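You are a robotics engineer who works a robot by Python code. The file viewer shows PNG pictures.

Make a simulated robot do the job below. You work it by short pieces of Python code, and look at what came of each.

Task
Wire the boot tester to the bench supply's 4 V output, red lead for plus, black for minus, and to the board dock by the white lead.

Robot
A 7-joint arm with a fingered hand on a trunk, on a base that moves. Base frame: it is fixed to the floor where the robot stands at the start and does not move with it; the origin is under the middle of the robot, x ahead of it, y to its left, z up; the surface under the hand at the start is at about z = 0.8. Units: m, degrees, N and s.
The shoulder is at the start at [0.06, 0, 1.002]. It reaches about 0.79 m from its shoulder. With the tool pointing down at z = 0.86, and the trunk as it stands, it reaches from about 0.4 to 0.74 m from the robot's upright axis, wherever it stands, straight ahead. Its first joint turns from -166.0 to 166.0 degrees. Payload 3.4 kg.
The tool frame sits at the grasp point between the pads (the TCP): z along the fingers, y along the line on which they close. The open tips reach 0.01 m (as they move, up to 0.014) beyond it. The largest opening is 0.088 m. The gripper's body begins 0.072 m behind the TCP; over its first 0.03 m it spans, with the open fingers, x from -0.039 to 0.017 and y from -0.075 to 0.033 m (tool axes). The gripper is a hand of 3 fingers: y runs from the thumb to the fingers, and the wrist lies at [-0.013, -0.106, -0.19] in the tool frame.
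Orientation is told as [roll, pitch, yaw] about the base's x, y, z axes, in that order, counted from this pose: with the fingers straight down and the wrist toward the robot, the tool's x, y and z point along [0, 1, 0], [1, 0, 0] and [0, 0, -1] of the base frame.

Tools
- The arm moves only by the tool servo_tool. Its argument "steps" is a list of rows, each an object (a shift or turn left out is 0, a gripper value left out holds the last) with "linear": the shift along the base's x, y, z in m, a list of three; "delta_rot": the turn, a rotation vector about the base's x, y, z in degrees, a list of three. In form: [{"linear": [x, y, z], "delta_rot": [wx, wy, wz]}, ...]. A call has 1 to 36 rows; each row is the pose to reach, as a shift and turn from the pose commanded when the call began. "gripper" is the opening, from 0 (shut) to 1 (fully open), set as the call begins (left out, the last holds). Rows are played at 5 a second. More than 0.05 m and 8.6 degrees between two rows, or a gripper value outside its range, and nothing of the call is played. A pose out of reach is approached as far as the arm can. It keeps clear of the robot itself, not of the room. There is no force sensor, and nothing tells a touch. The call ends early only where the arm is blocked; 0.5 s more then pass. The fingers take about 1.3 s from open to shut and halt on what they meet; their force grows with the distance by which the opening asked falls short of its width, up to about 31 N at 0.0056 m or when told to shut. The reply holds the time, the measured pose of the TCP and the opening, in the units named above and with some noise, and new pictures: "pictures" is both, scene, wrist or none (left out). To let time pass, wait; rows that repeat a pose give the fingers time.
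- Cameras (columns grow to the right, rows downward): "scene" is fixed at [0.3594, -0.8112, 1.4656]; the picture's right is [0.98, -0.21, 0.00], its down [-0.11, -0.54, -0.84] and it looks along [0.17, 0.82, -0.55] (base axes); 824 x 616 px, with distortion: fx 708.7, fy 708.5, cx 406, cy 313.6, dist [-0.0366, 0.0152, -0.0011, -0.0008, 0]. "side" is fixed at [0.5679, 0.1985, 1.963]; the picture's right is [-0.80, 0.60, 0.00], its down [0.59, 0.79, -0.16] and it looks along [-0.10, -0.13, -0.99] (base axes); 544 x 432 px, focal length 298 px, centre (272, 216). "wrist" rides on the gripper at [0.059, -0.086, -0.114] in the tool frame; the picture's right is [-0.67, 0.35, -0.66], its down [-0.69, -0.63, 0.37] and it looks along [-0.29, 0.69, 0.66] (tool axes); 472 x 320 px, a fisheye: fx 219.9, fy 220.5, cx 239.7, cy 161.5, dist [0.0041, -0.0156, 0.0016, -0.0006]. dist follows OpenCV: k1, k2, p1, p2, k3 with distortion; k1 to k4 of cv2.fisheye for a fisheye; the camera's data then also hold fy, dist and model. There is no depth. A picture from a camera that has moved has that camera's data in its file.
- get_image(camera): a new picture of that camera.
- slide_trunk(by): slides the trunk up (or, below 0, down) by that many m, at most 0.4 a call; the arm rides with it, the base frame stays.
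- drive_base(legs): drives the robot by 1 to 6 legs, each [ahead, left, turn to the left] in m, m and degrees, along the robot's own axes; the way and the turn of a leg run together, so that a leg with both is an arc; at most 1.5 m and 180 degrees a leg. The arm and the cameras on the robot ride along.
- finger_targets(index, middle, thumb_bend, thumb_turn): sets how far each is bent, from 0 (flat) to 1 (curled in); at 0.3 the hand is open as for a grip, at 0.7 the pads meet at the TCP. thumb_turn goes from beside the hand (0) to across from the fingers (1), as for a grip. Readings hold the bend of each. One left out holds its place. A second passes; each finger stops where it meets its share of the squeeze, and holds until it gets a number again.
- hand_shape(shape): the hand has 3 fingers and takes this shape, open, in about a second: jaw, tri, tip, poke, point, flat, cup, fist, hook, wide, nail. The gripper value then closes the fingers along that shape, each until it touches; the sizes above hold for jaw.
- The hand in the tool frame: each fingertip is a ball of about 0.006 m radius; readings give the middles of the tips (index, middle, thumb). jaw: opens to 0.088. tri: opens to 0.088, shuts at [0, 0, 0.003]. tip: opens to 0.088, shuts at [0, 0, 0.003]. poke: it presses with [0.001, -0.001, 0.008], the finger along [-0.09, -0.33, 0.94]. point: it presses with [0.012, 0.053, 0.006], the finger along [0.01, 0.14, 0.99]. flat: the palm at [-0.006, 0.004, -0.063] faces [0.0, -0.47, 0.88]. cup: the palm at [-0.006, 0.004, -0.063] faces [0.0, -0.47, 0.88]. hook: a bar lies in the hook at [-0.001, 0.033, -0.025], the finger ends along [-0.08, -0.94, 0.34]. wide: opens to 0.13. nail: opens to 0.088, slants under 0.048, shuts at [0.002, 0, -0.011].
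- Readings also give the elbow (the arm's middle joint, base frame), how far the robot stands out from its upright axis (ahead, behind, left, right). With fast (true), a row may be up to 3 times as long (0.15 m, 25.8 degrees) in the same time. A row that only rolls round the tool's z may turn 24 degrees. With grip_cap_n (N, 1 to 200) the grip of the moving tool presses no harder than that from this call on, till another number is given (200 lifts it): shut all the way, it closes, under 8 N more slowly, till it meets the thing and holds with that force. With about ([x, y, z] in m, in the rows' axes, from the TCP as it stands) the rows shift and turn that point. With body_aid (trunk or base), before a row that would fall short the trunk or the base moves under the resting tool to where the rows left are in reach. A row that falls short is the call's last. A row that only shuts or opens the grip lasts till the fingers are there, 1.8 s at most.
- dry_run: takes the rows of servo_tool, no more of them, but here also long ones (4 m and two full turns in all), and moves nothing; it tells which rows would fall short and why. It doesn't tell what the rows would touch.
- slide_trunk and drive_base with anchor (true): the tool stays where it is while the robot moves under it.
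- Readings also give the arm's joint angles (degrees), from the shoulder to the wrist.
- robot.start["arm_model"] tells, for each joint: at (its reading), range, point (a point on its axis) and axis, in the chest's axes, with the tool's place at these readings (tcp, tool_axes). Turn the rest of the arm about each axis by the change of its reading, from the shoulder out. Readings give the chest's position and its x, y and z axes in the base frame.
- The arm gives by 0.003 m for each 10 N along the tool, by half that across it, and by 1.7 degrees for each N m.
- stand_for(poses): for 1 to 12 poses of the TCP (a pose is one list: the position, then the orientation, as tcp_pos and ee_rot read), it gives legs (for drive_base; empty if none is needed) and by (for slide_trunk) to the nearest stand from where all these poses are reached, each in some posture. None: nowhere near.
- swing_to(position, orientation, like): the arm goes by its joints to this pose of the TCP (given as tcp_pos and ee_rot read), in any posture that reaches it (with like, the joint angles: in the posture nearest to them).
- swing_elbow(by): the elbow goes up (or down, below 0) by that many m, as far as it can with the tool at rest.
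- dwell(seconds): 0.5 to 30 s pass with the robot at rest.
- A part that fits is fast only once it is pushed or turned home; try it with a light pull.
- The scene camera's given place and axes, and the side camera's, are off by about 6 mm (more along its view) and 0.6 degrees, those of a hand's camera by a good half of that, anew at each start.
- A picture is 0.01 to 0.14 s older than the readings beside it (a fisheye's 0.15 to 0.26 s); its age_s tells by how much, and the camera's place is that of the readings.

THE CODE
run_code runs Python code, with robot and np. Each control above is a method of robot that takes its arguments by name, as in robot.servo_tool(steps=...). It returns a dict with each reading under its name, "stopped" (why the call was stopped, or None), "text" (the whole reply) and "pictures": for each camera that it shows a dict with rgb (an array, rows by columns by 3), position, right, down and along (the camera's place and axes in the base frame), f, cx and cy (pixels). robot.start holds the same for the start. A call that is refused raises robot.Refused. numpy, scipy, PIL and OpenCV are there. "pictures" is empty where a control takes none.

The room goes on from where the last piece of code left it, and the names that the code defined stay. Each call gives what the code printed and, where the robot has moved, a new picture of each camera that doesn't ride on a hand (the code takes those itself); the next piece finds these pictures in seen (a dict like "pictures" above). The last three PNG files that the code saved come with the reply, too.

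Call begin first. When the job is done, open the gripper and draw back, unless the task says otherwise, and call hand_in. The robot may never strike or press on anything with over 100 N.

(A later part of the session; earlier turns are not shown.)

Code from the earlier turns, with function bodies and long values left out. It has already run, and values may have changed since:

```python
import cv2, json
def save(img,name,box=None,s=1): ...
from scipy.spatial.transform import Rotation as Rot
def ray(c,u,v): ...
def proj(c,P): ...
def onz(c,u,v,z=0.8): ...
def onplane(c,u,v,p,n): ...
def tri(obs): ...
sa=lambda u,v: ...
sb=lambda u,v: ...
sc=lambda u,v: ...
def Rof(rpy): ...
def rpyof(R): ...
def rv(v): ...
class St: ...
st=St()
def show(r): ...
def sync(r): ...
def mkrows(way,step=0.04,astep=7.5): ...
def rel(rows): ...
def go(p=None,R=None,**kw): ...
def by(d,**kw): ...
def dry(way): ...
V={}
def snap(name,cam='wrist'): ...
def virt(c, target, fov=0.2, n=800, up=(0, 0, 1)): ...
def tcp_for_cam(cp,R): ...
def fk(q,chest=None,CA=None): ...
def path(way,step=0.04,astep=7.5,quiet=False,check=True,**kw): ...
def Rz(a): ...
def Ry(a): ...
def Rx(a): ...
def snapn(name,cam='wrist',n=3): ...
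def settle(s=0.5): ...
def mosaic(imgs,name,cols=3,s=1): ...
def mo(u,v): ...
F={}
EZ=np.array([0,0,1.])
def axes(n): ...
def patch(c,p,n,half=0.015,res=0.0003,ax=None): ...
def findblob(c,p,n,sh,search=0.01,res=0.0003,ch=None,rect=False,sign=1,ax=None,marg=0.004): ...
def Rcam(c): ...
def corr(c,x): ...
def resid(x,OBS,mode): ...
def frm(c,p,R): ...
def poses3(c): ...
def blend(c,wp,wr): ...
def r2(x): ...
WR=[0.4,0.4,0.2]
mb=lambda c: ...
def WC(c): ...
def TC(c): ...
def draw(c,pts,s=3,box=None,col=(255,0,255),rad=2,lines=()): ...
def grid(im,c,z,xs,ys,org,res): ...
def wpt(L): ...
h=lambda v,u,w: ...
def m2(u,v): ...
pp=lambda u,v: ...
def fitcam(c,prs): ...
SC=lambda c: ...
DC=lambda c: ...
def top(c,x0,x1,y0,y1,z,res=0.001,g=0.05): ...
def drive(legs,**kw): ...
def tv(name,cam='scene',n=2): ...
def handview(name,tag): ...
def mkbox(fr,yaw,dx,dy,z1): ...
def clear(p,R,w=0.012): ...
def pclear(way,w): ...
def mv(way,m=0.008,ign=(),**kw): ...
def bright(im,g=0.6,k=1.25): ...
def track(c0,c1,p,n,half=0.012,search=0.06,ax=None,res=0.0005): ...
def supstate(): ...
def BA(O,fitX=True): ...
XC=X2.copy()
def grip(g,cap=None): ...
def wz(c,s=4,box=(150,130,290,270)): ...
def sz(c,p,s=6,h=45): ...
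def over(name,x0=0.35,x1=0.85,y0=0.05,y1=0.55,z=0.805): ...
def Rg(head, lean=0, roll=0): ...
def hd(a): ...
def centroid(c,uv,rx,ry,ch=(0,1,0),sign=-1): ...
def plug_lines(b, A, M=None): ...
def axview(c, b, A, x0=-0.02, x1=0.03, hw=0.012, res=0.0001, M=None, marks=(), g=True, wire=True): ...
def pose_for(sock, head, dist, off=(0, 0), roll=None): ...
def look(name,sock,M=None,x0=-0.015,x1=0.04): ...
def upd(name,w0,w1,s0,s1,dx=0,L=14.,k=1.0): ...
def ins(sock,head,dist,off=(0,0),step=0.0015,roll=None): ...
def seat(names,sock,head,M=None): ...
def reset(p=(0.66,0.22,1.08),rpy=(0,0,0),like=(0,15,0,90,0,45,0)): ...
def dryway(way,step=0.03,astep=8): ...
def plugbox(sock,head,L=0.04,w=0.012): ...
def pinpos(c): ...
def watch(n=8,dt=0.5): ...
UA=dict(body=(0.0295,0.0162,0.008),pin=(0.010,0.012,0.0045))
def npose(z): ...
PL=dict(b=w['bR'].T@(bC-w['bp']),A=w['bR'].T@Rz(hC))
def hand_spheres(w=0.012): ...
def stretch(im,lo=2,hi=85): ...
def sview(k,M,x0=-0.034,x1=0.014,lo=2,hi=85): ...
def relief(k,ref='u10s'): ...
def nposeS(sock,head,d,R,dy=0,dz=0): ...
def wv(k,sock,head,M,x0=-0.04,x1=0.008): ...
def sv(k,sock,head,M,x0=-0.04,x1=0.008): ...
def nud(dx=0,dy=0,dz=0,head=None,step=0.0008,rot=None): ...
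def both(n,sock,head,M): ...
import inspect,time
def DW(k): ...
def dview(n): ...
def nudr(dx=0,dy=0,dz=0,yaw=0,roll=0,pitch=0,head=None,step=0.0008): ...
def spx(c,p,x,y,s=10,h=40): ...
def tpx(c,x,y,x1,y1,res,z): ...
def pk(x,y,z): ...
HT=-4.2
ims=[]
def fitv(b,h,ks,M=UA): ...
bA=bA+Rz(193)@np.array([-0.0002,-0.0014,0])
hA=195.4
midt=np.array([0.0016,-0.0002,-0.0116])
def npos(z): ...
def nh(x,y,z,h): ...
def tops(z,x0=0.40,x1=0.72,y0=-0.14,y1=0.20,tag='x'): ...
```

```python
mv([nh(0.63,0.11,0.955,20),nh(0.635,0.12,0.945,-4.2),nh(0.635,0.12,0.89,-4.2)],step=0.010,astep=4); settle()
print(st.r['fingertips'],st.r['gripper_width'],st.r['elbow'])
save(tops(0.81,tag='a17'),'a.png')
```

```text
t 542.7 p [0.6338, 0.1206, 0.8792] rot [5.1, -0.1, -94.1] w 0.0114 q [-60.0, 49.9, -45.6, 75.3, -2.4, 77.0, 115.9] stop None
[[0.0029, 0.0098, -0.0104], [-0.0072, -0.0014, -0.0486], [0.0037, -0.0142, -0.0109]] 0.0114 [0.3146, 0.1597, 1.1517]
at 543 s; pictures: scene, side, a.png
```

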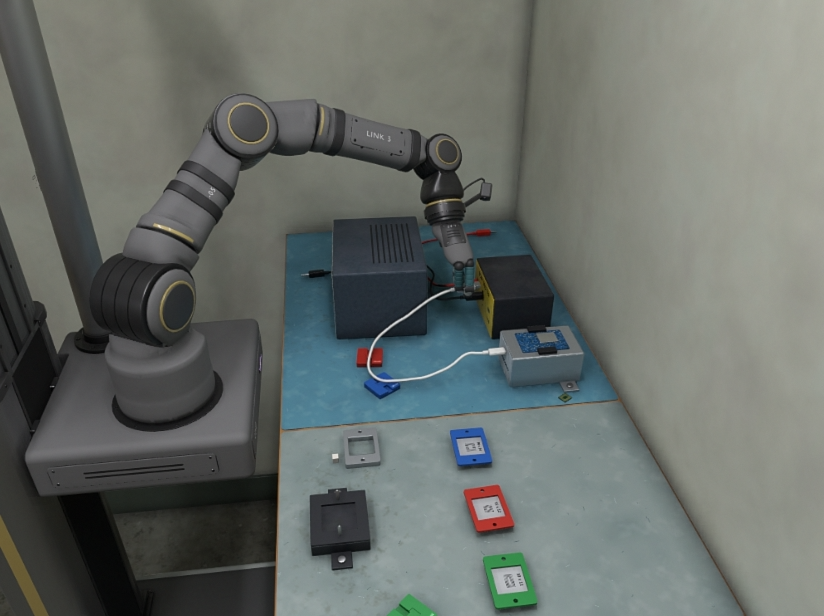

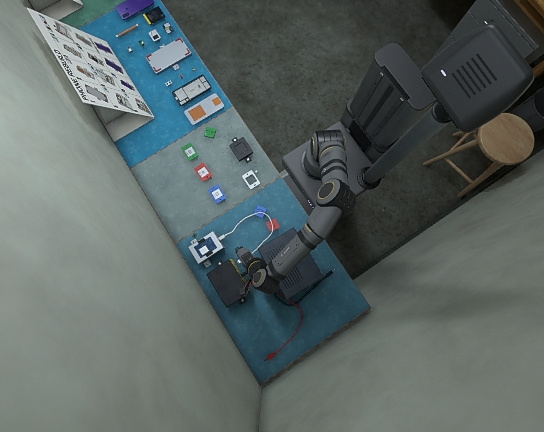

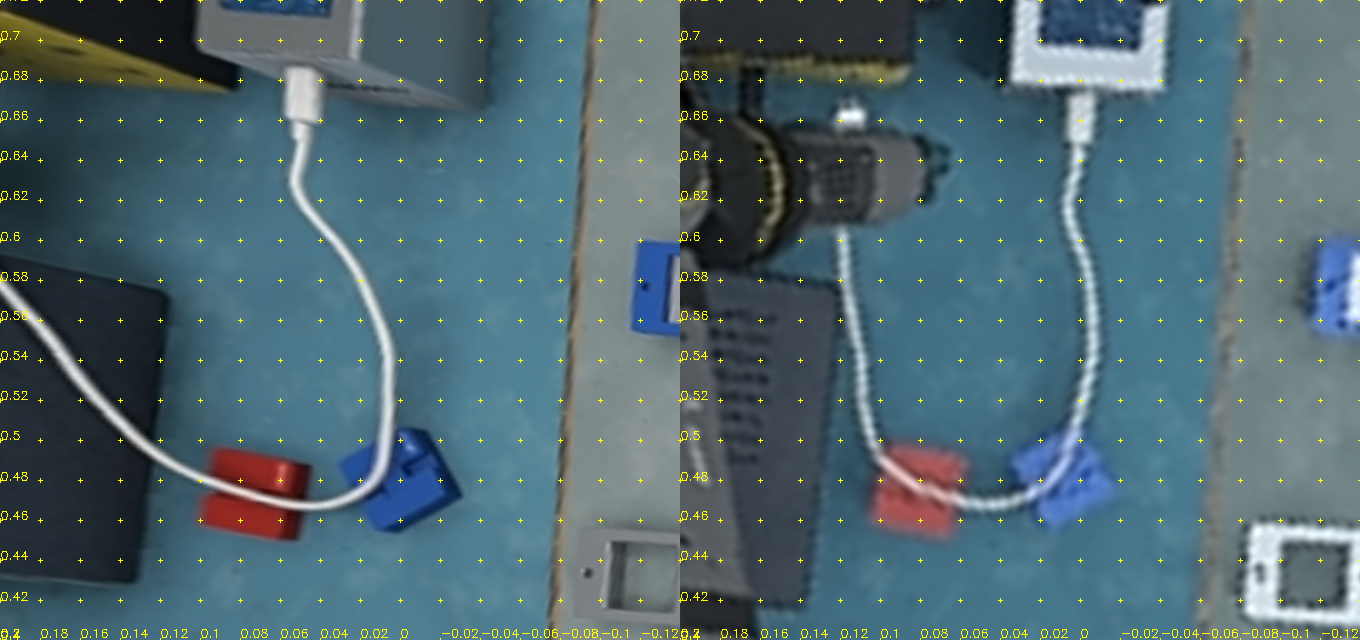

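```python
w=WC('a13'); PL['b']=w['bR'].T@(bA+EZ*0.007-w['bp']); PL['A']=w['bR'].T@Rz(hA); print(PL)
s=F['tusb']['p']; p,R=pose_for(s,HT,0.022); print(p,rpyof(R),clear(p,R,0.012))
mv([(p,R)],step=0.005,m=0.004); settle(); print(st.r['fingertips'],st.r['gripper_width'])
ims=look('a18',s,UA,-0.03,0.03); save(np.vstack(ims),'a.png',None,1.6)
```

```text
{'b': array([ 0.0177, -0.0005, -0.0082]), 'A': array([[ 0.9961, -0.0023,  0.0887],
       [-0.0022, -1.    , -0.0011],
       [ 0.0887,  0.0009, -0.9961]])}
[0.6391 0.1195 0.8331] [  5.089    0.0604 -94.3287] {'supply': np.float64(0.00731074900548908), 'tester': np.float64(0.027139636927504304), 'dock': np.float64(0.04125768367787034), 'redT': np.float64(0.039732124922297274), 'blkT': np.float64(0.0013850934982896409), 'usbC': np.float64(0.05753334567706595), 'table': np.float64(0.03724075857141662), 'wallL': np.float64(0.24829482671827124), 'wallB': np.float64(0.12076201097033346)}
Traceback (most recent call last):
  File "code126", line 3, in <module>
    mv([(p,R)],step=0.005,m=0.004); settle(); print(st.r['fingertips'],st.r['gripper_width'])
    ~~^^^^^^^^^^^^^^^^^^^^^^^^^^^^
  File "code17", line 34, in mv
    if bad: raise RuntimeError('CLEAR '+str(bad))
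            ^^^^^^^^^^^^^^^^^^^^^^^^^^^^^^^^^^^^^
RuntimeError: CLEAR {'blkT': 0.0017}
at 543 s; pictures: none, as the robot has not moved
```

```python
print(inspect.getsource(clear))
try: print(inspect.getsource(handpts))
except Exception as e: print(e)
def handview(k):
    c=SC(k); p,R=V[k]['tp'],V[k]['tR']; im=patch(c,p+R@np.array([0,-0.01,-0.04]),None,(0.06,0.05),0.0002,ax=(R[:,1],R[:,2])); im=np.ascontiguousarray(bright(im))
    for y in np.arange(-0.07,0.051,0.01):
        for z in np.arange(-0.09,0.011,0.01): cv2.drawMarker(im,(int(round((y+0.07)/0.0002)),int(round((z+0.09)/0.0002))),(255,255,0) if abs(y)+abs(z)>1e-6 else (255,0,0),0,5)
    return im
print([k for k in V if V[k]['rgb'].shape[1]==824 and abs(((rpyof(V[k]['tR'])[2]+90)%180)-90)<40])
save(np.hstack([handview('a16s')]),'a.png',None,1.5)
```

```text
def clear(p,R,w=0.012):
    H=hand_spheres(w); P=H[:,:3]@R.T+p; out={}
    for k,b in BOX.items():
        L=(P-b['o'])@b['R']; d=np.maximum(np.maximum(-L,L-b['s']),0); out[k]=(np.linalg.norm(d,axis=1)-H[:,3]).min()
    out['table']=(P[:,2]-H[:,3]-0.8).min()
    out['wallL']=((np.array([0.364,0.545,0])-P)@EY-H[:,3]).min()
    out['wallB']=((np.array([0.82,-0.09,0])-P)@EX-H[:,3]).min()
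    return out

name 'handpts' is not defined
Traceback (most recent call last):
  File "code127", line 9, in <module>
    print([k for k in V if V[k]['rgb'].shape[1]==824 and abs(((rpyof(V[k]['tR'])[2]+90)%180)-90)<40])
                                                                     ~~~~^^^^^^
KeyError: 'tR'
at 543 s; pictures: none, as the robot has not moved
```

```python
ks=[k for k in V if 'tR' in V[k] and V[k]['rgb'].shape[1]==824 and abs(((rpyof(V[k]['tR'])[2]+90)%180)-90)<45]; print(ks)
save(np.hstack([handview('a16s')]),'a.png',None,1.5)
```

```text
['h1', 'htri', 'htip', 'hnail', 'hhook', 'h2', 'h3', 's_pre', 's_1', 's2', 'cDs', 'cGs', 'ns', 'u3s', 'u4s', 'a16s']
at 543 s; pictures: a.png
```

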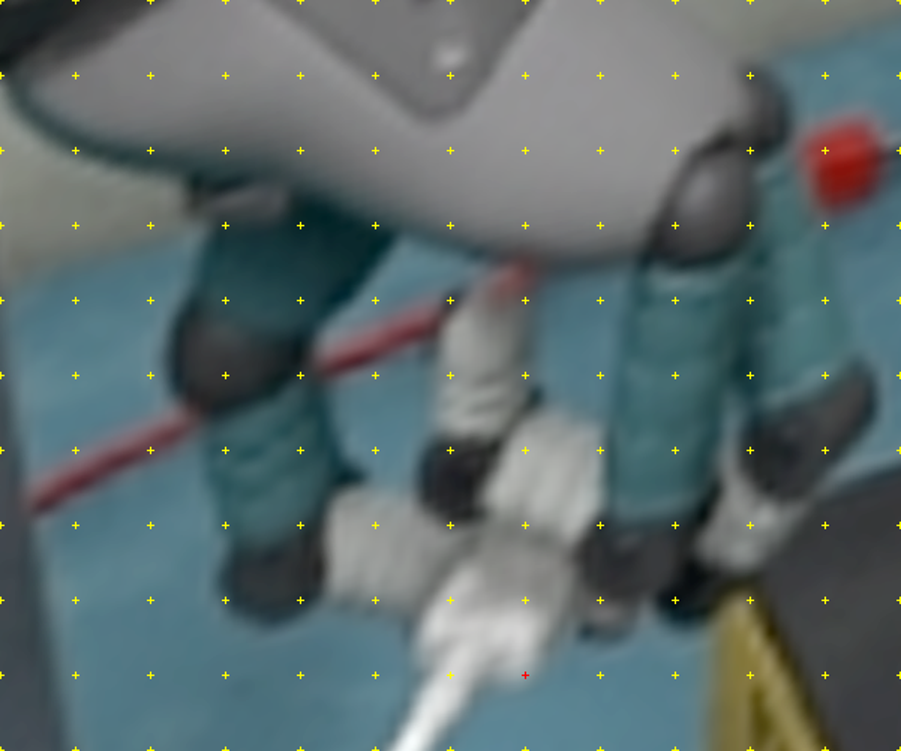

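```python
mv([(p,R)],step=0.004,m=0.004,ign=('blkT',)); settle(); print(st.r['fingertips'],st.r['gripper_width'])
ims=look('a18',s,UA,-0.03,0.03); save(np.vstack(ims),'a.png',None,1.6)
save(wz(V['a18'],5,(140,110,310,270)),'b.png')
```

```text
t 546.0 p [0.6389, 0.1195, 0.8352] rot [5.1, -0.1, -94.1] w 0.0114 q [-58.4, 54.8, -43.5, 75.4, -0.7, 72.6, 117.8] stop None
[[0.0029, 0.0098, -0.0104], [-0.0072, -0.0014, -0.0486], [0.0037, -0.0142, -0.0109]] 0.0114
base rel socket (plug axes, mm) [-22.29  -0.09   1.04] ups [-0.    0.79 -0.61] [-0.    0.55  0.84]
at 547 s; pictures: scene, side, a.png, b.png
```

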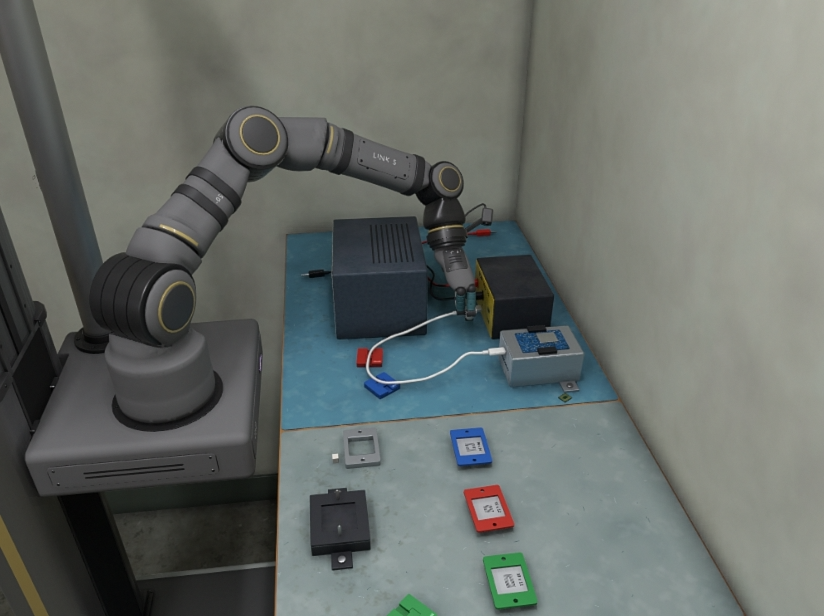

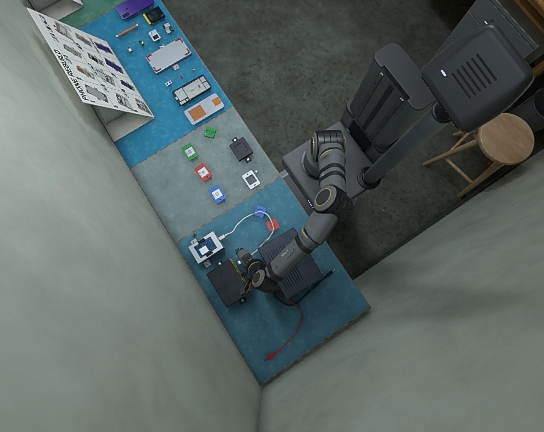

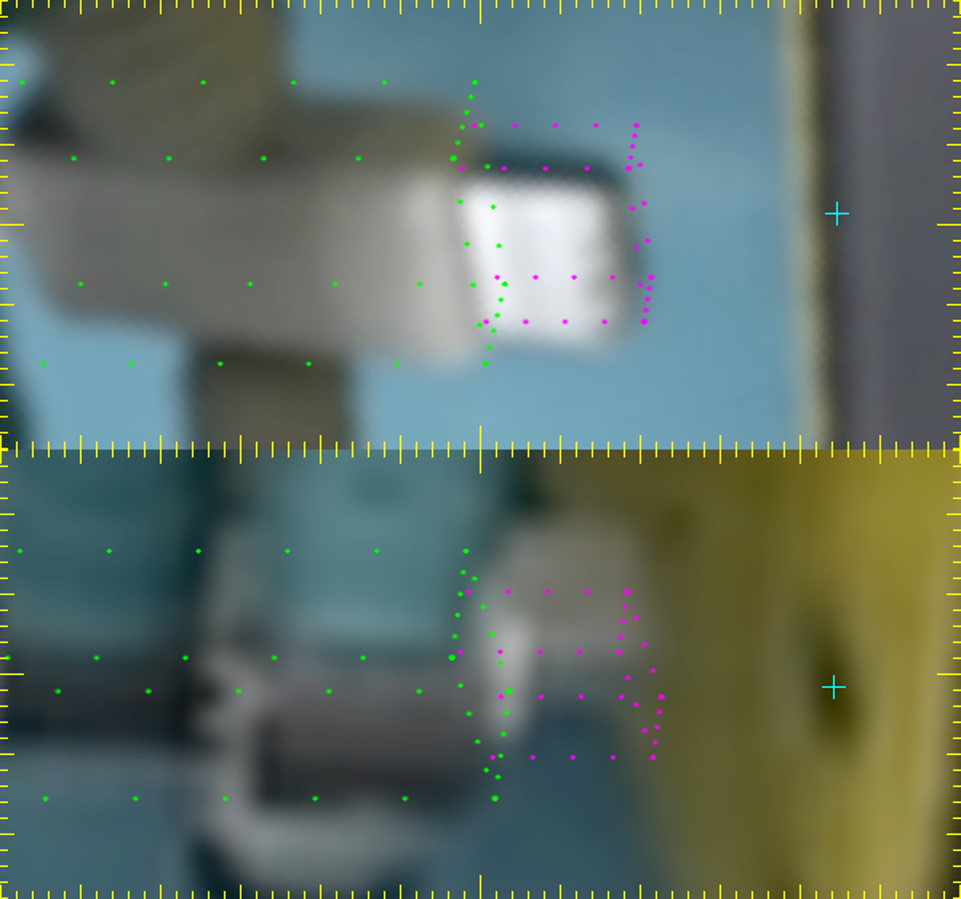

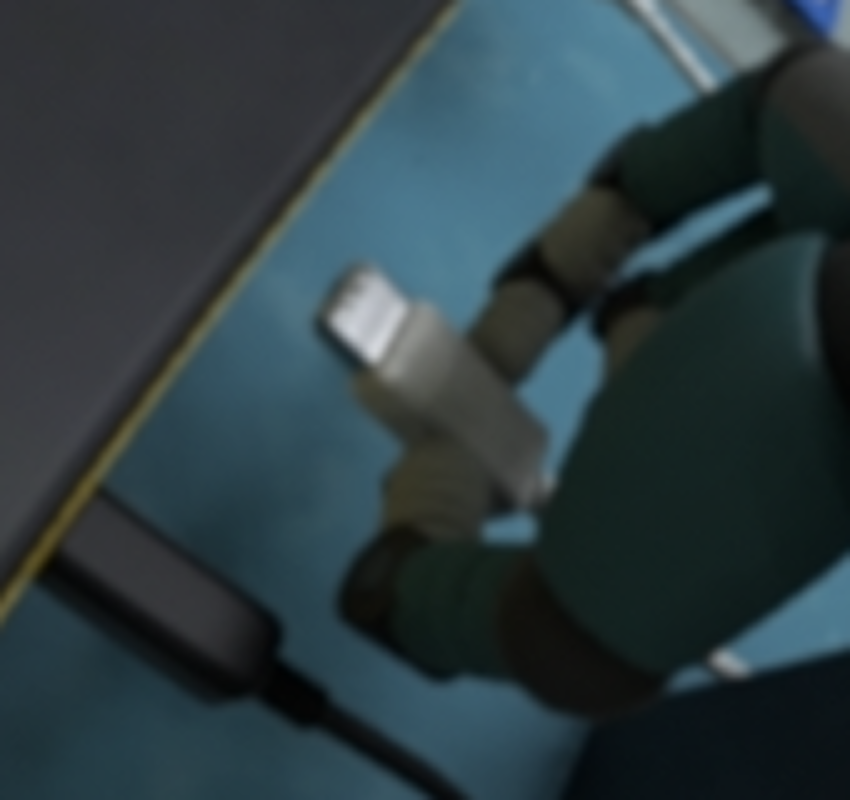

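```python
def plrot(pitch=0,yaw=0,roll=0,d=(0,0,0),about=None):
    about=midt if about is None else about
    dR=Rot.from_rotvec(PL['A']@np.radians([roll,-pitch,yaw])).as_matrix()
    PL['b']=about+dR@(PL['b']-about)+PL['A']@np.array(d)/1000; PL['A']=dR@PL['A']; print(PL['b'],PL['A'][:,0])
plrot(7.5,0.5)
grip(0,14)
p,R=pose_for(s,HT,0.020); print(p,rpyof(R),{k:round(float(v),4) for k,v in clear(*pose_for(s,HT,0.0),0.012).items()})
mv([(p,R)],step=0.003,astep=2,m=0.004,ign=('blkT',)); settle(); print(st.r['fingertips'],st.r['gripper_width'])
ims=look('a19',s,UA,-0.03,0.03); save(np.vstack(ims),'a.png',None,1.6)
```

```text
[ 0.018  -0.0007 -0.0103] [ 0.9991 -0.0111 -0.0421]
w 0.011 [[0.0015, 0.0099, -0.0101], [-0.0072, -0.0014, -0.0486], [0.0037, -0.0142, -0.0109]] [0.73, 1.0, 0.5, 1.0] dp [-0.2 -0.1  2. ]
[0.6396 0.1194 0.8333] [ -2.4108   0.0104 -94.834 ] {'supply': 0.0406, 'tester': 0.0021, 'dock': 0.0289, 'redT': 0.0398, 'blkT': 0.0014, 'usbC': 0.0573, 'table': 0.0372, 'wallL': 0.2485, 'wallB': 0.0831}
t 549.0 p [0.6397, 0.1198, 0.8347] rot [-2.2, 0.2, -94.7] w 0.0109 q [-52.2, 58.5, -40.6, 65.7, 1.2, 81.9, 112.3] stop None
[[0.0015, 0.0099, -0.0101], [-0.0072, -0.0014, -0.0486], [0.0037, -0.0142, -0.0109]] 0.0109
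base rel socket (plug axes, mm) [-20.03   0.08   0.44] ups [ 0.    0.78 -0.63] [0.   0.55 0.83]
at 550 s; pictures: scene, side, a.png
```

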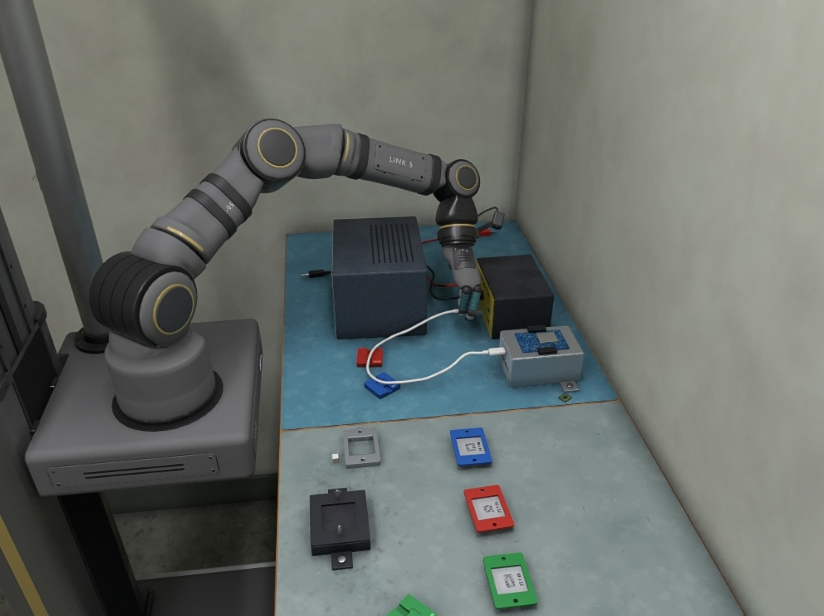

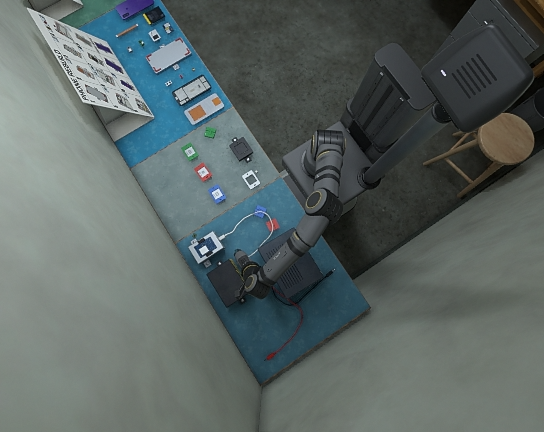

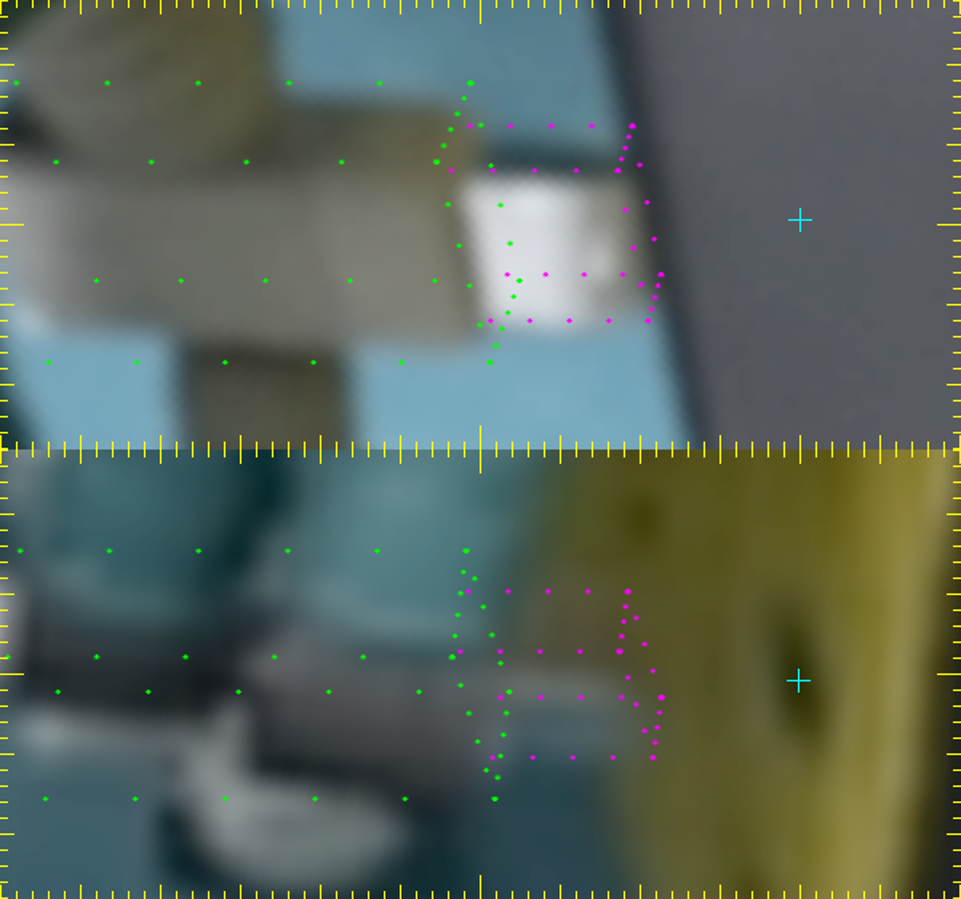

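```python
plrot(0,0,0,(0,-0.4,0.4))
ins(s,HT,0.012,(0,-0.0003)); i1=look('a20',s,UA,-0.03,0.02)
ins(s,HT,0.007,(0,-0.0003),step=0.001); i2=look('a21',s,UA,-0.03,0.02)
save(np.hstack([np.vstack(i1),np.vstack(i2)]),'a.png',None,1.4)
```

```text
[ 0.018  -0.0003 -0.0107] [ 0.9991 -0.0111 -0.0421]
dist 0.012 dev mm [-0.9  0.4 -0.2] rot [ 0.1 -0.1 -0.1] [[0.0015, 0.0099, -0.0101], [-0.0072, -0.0014, -0.0486], [0.0037, -0.0142, -0.0109]] 0.0109
base rel socket (plug axes, mm) [-12.56  -0.08  -0.11] ups [ 0.    0.77 -0.63] [0.   0.55 0.83]
dist 0.007 dev mm [-1.8 -0.   0.3] rot [ 0.1 -0.1 -0.1] [[0.0017, 0.0105, -0.0102], [-0.0072, -0.0014, -0.0486], [0.0021, -0.0128, -0.0113]] 0.0109
base rel socket (plug axes, mm) [-7.86 -0.24 -0.1 ] ups [ 0.    0.77 -0.63] [0.   0.55 0.83]
at 553 s; pictures: scene, side, a.png
```

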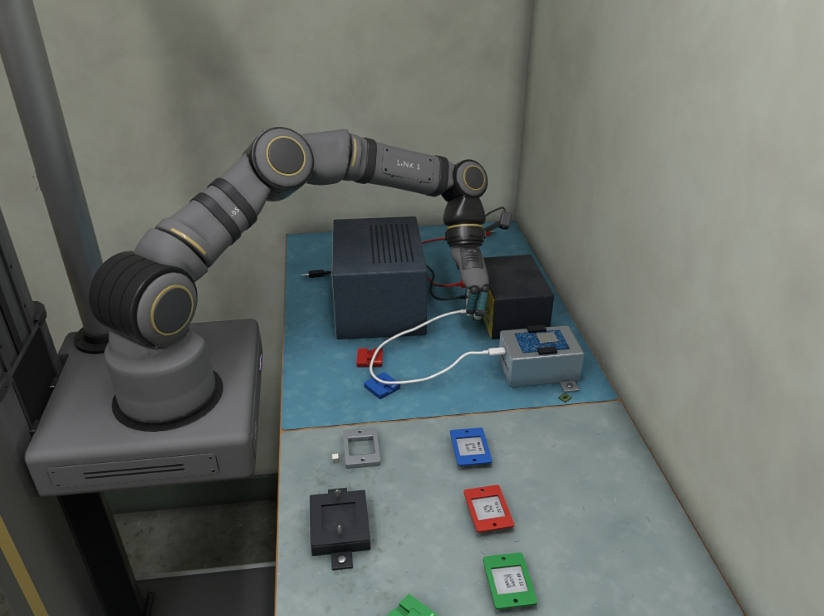

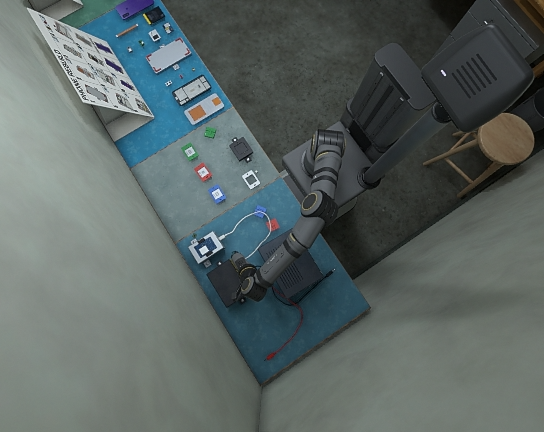

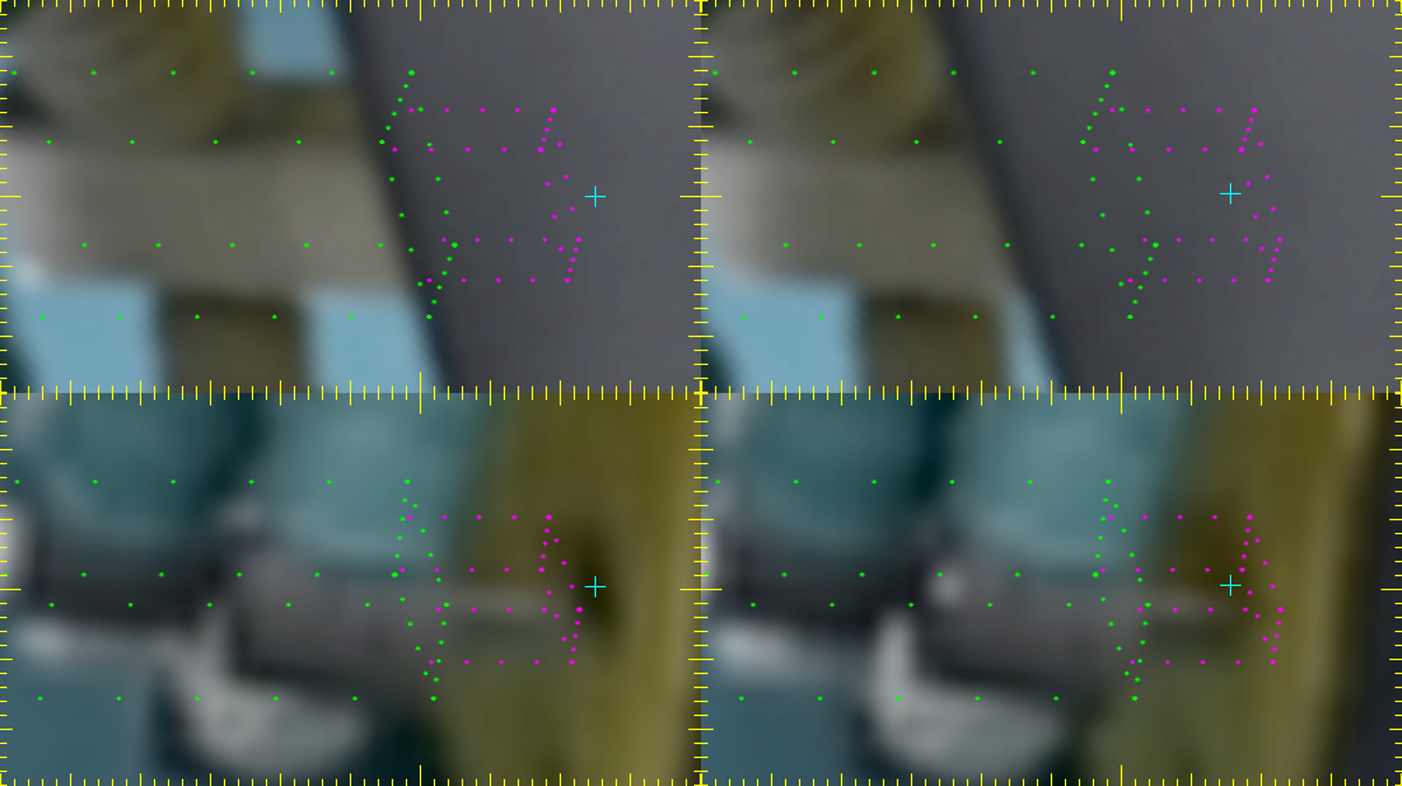

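```python
def tview(n,sock=None,head=None,M=UA):
    sock=s if sock is None else sock; head=HT if head is None else head
    snapn(n,'wrist',3); snapn(n+'s','scene',6)
    return tv2(n,sock,head,M)
def tv2(n,sock,head,M=UA):
    c=V[n]; p,R=blend(c,[0.5,0.5,0.0],WR); w=corr(frm(c,p,R),XC)
    a=axview(w,sock,Rz(head),-0.056,0.004,0.012,M=M)[0]; b=axview(SC(n+'s'),sock,Rz(head),-0.056,0.004,0.012,M=M)[0]
    cv2.putText(a,n,(20,30),0,0.6,(255,255,0),1)
    return np.vstack([a,b])
I=[tv2('a20',s,HT),tv2('a21',s,HT)]
ins(s,HT,0.0045,(0,-0.0003),step=0.001); I.append(tview('a22'))
ins(s,HT,0.002,(0,-0.0003),step=0.001); I.append(tview('a23'))
mosaic(I,'a.png',2,1.15)
```

```text
dist 0.0045 dev mm [-1.5  0.1  0.3] rot [ 0.1 -0.1 -0.1] [[0.0017, 0.0105, -0.0102], [-0.0072, -0.0014, -0.0486], [0.001, -0.0127, -0.0111]] 0.0112
dist 0.002 dev mm [-2.9 -0.7 -0.1] rot [ 0.2 -0.1 -0.1] [[0.0017, 0.0105, -0.0102], [-0.0072, -0.0014, -0.0486], [0.001, -0.0127, -0.0111]] 0.0112
at 556 s; pictures: scene, side, a.png
```

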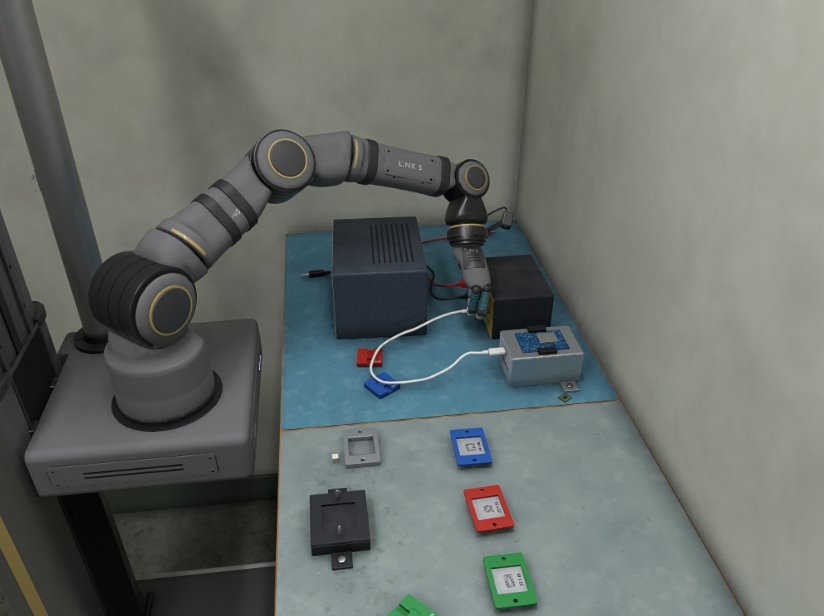

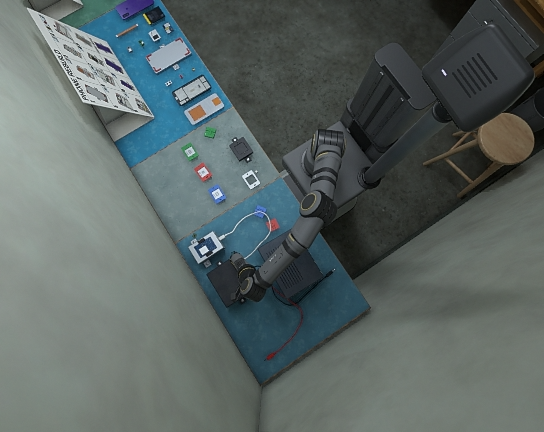

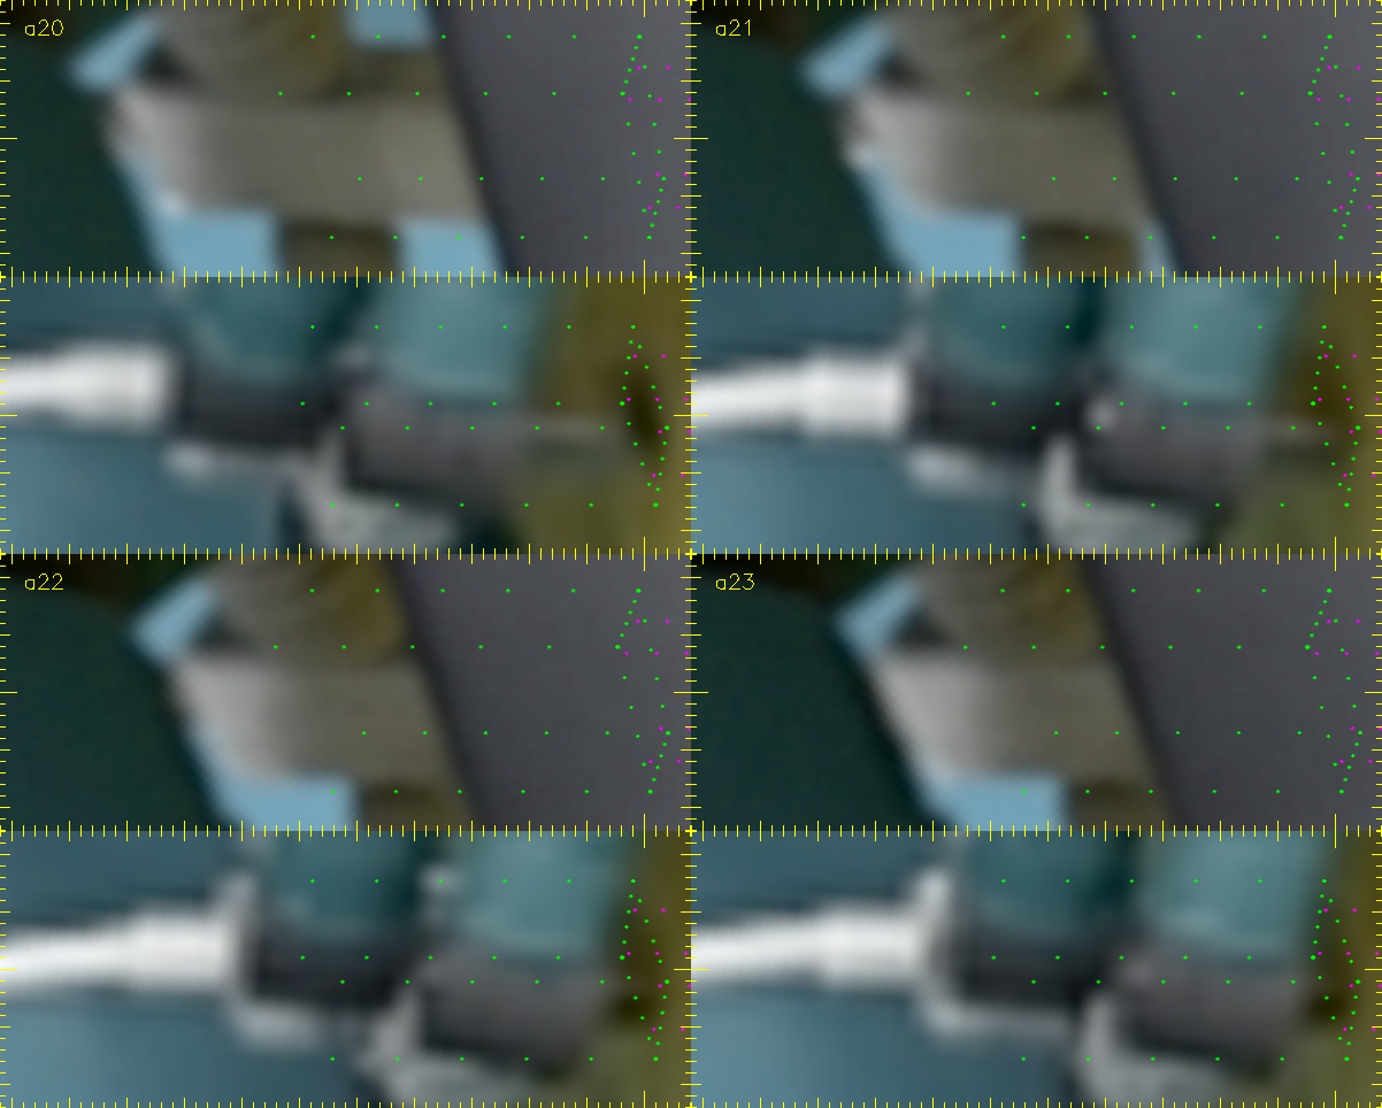

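```python
grip(0,28); I=[tview('a24')]
nudr(1.5,0,-0.3,yaw=-1.5,head=HT); I.append(tview('a25'))
nudr(1.5,0,0,yaw=-1.5,head=HT); I.append(tview('a26'))
nudr(1.5,0,0,head=HT); I.append(tview('a27'))
mosaic(I,'a.png',2,1.15)
```

```text
w 0.0107 [[0.0017, 0.0105, -0.0102], [-0.0072, -0.0014, -0.0486], [0.0007, -0.012, -0.0108]] [0.73, 1.0, 0.5, 1.0] dp [-2.9 -0.2 -0.3]
dev mm [-4.7  0.6 -0.2] rot [-0.1 -0.2  0.1] [[0.0017, 0.0105, -0.0102], [0.0007, -0.012, -0.0108]] 0.0103
dev mm [-3.6 -0.2  0.3] rot [ 0.2 -0.3  0.1] [[0.0026, 0.0101, -0.0101], [0.0026, -0.0125, -0.011]] 0.0102
dev mm [-3.3 -0.7  0.4] rot [ 0.4 -0.3  0.1] [[0.0023, 0.01, -0.0116], [0.0026, -0.0125, -0.011]] 0.0102
at 562 s; pictures: scene, side, a.png
```

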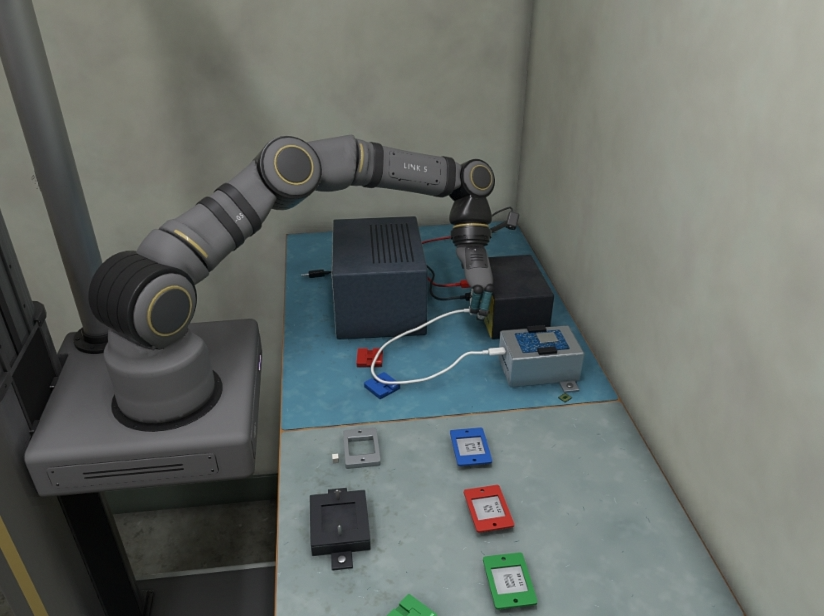

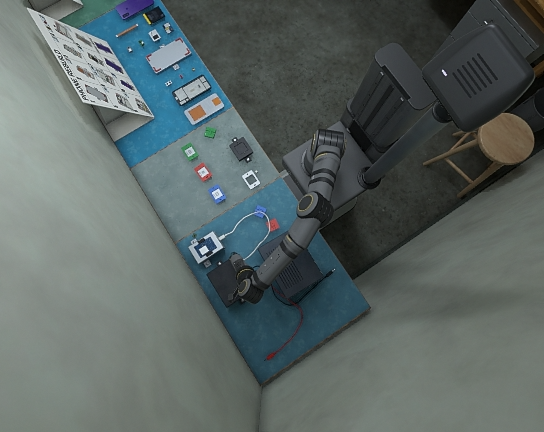

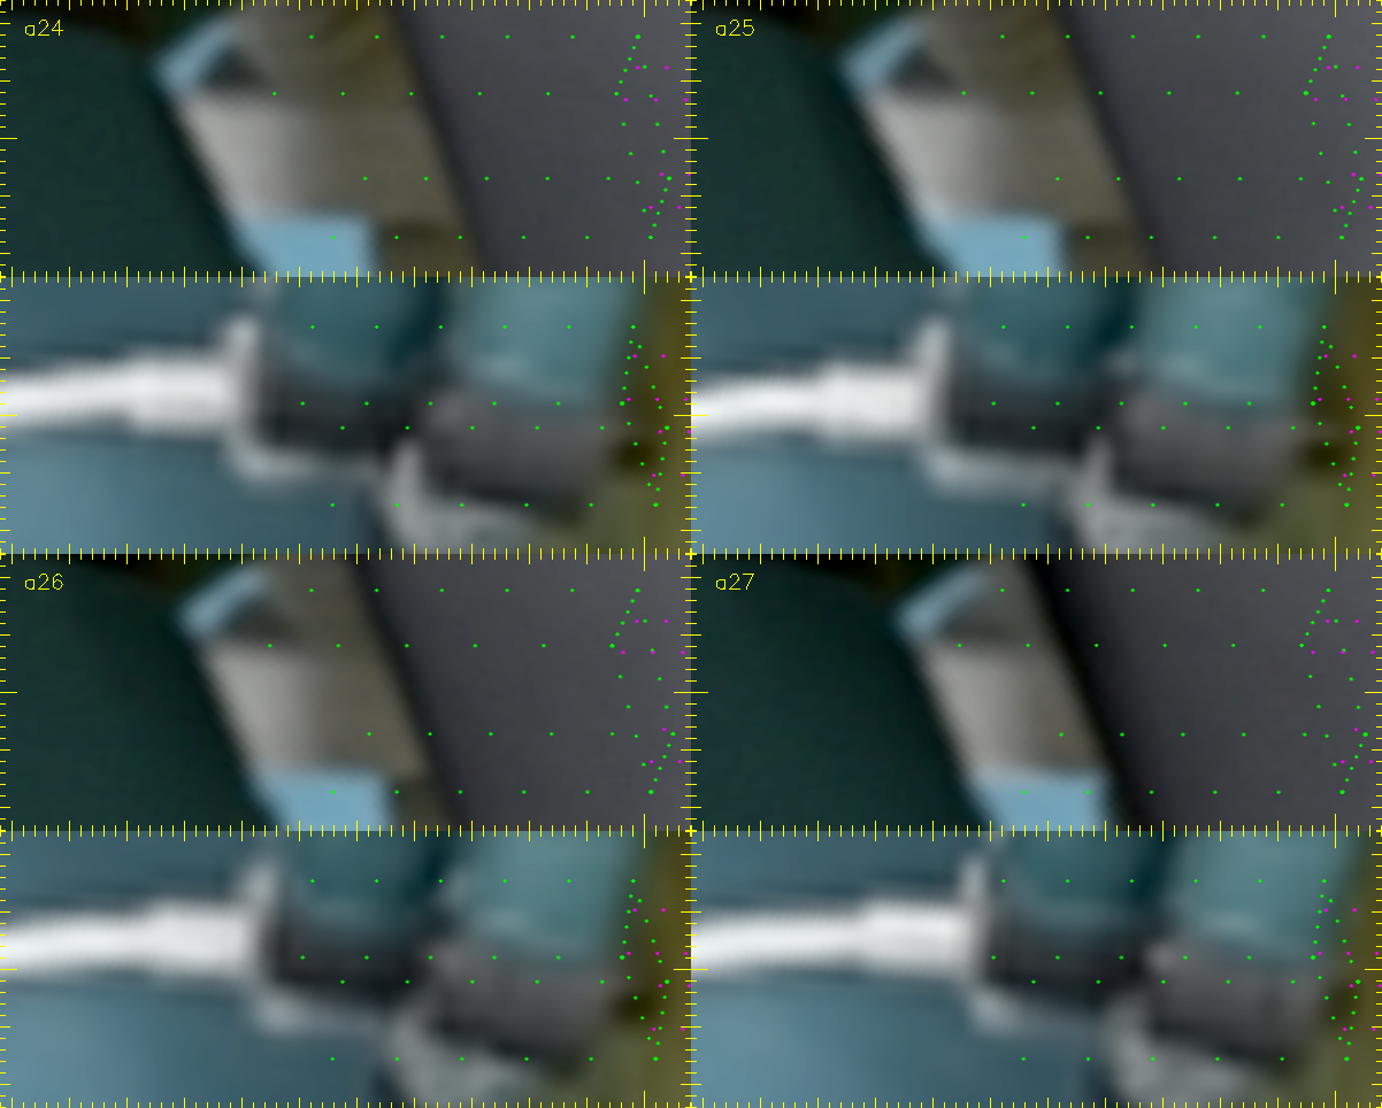

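```python
I=[]
nudr(1.0,0,-1.2,head=HT); I.append(tview('a28'))
nudr(1.5,0,-0.3,head=HT); I.append(tview('a29'))
nudr(1.2,0,0,head=HT); I.append(tview('a30'))
nudr(1.2,0,0,head=HT); I.append(tview('a31'))
mosaic(I,'a.png',2,1.15)
```

```text
dev mm [-2.  -0.1  1.1] rot [ 0.3 -0.4  0.3] [[0.0023, 0.01, -0.0116], [0.0026, -0.0125, -0.011]] 0.0103
dev mm [-3.1 -0.2  1.5] rot [ 0.3 -0.3  0.1] [[0.0023, 0.01, -0.0116], [0.0026, -0.0125, -0.011]] 0.01
dev mm [-5.1 -0.   0.7] rot [ 0.3 -0.2  0.2] [[0.002, 0.0104, -0.0106], [0.0026, -0.0125, -0.011]] 0.01
dev mm [-3.9 -1.3  1.4] rot [ 0.3 -0.3  0. ] [[0.002, 0.0104, -0.0106], [0.0012, -0.012, -0.0111]] 0.01
at 566 s; pictures: scene, side, a.png
```

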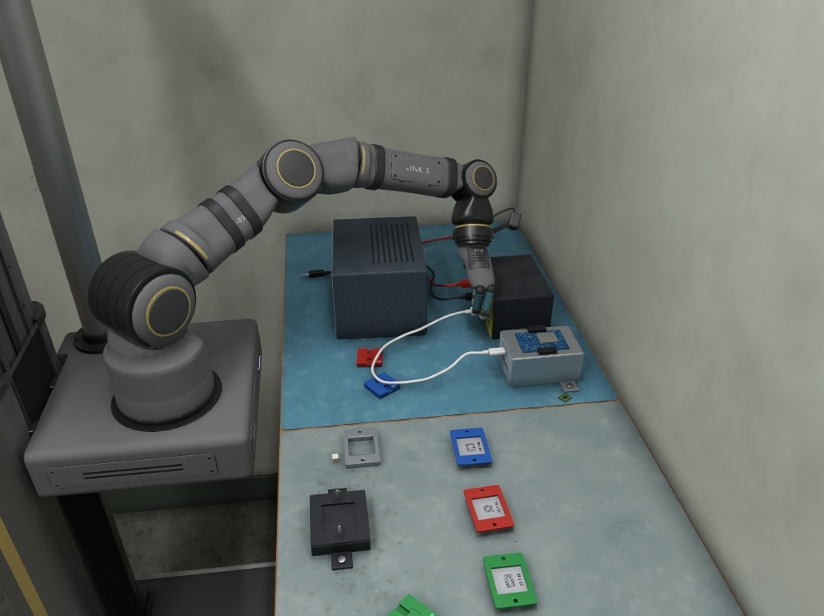

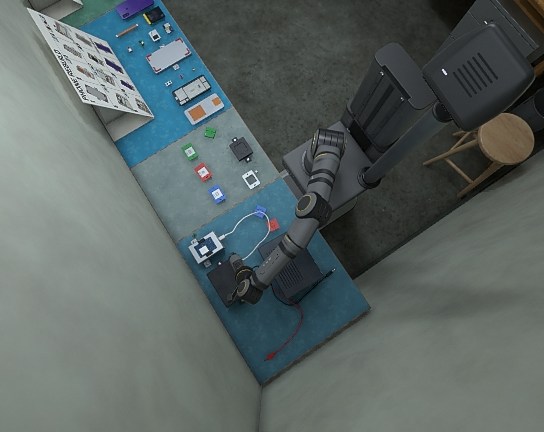

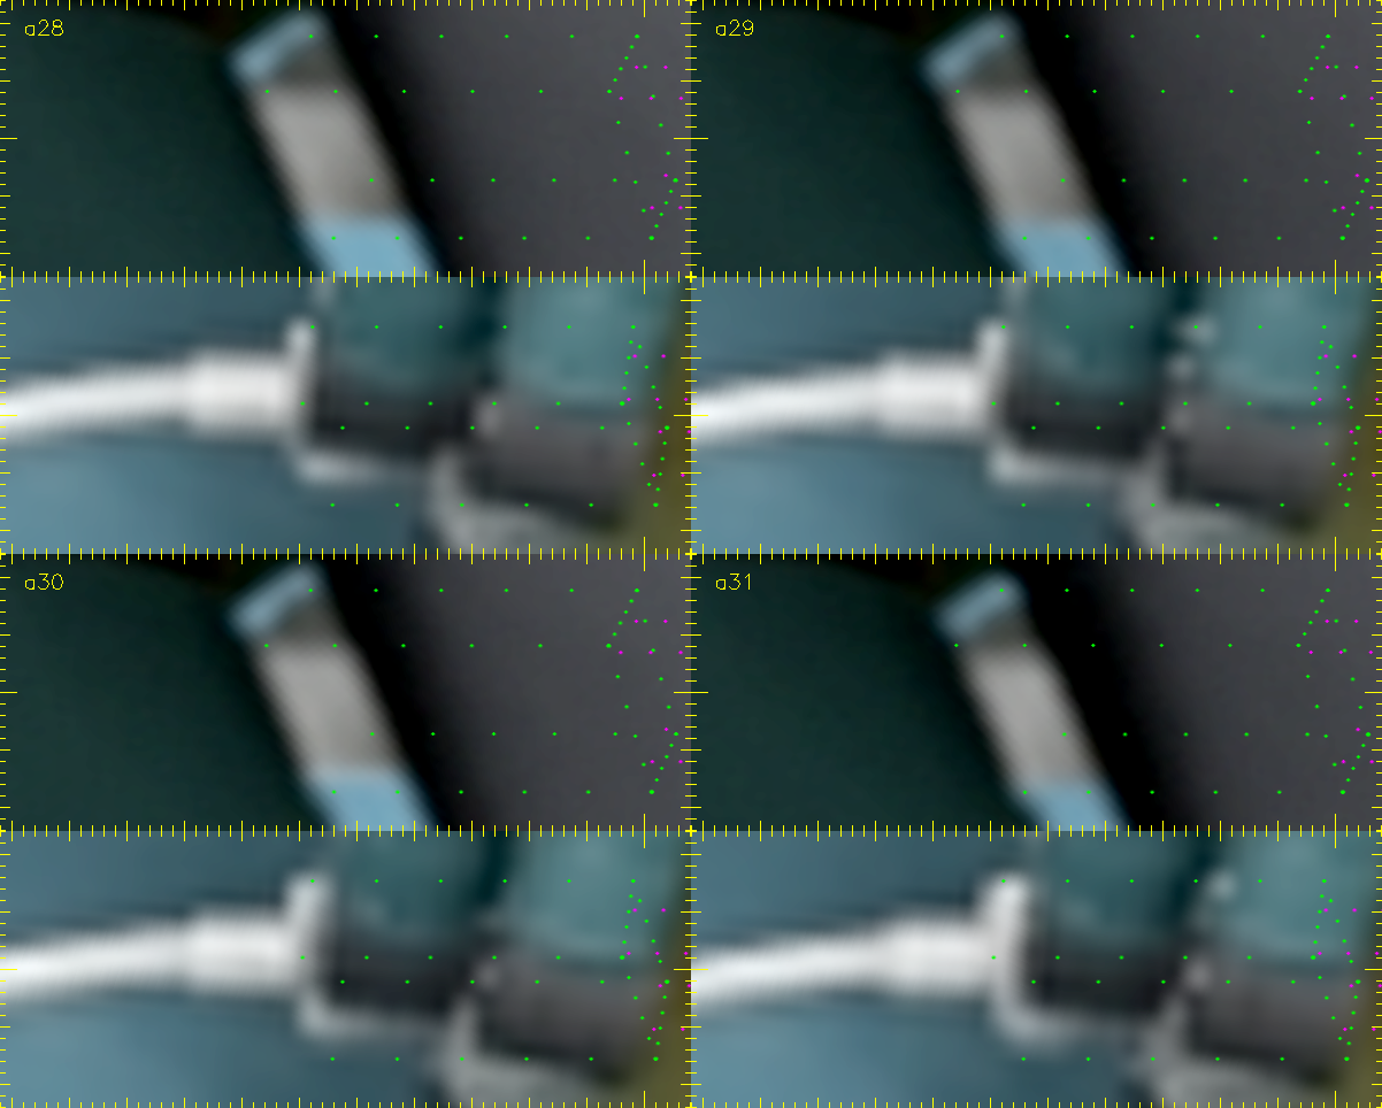

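```python
I=[]
nudr(-3.2,-0.4,0.6,head=HT); I.append(tview('a32'))
nudr(-1.5,0,0,head=HT); I.append(tview('a33'))
nudr(1.2,0,0,head=HT)
grip(0,6); grip(0.2); I.append(tview('a34'))
go(st.p+np.array([-0.002,0,0.02]),step=0.003,quiet=True); go(st.p+np.array([-0.01,0,0.04]),step=0.008); settle(); I.append(tview('a35'))
mosaic(I,'a.png',2,1.15)
```

```text
dev mm [-1.9 -0.5  1. ] rot [ 0.3 -0.3  0.3] [[0.002, 0.0104, -0.0106], [0.0023, -0.0131, -0.0127]] 0.0106
dev mm [-1.4 -1.1 -0.4] rot [ 0.4 -0.3  0.3] [[0.002, 0.0104, -0.0106], [0.0023, -0.0131, -0.0127]] 0.0106
dev mm [-2.5 -1.1 -0.4] rot [ 0.4 -0.4  0.3] [[0.002, 0.0104, -0.0106], [0.0023, -0.0131, -0.0127]] 0.0106
w 0.0109 [[0.0019, 0.0105, -0.0103], [-0.0072, -0.0014, -0.0486], [0.0016, -0.0137, -0.0107]] [0.73, 1.0, 0.5, 1.0] dp [-2.1 -0.   1.5]
w 0.0179 [[0.002, 0.0142, -0.0102], [-0.0072, -0.0014, -0.0486], [0.0021, -0.0166, -0.0116]] [0.72, 1.0, 0.5, 1.0] dp [ 0.  -1.2  0.8]
t 577.5 p [0.6497, 0.1176, 0.8933] rot [-2.2, 0.3, -97.6] w 0.0186 q [-48.8, 56.8, -41.4, 56.1, 0.7, 92.3, 110.9] stop None
at 578 s; pictures: scene, side, a.png
```

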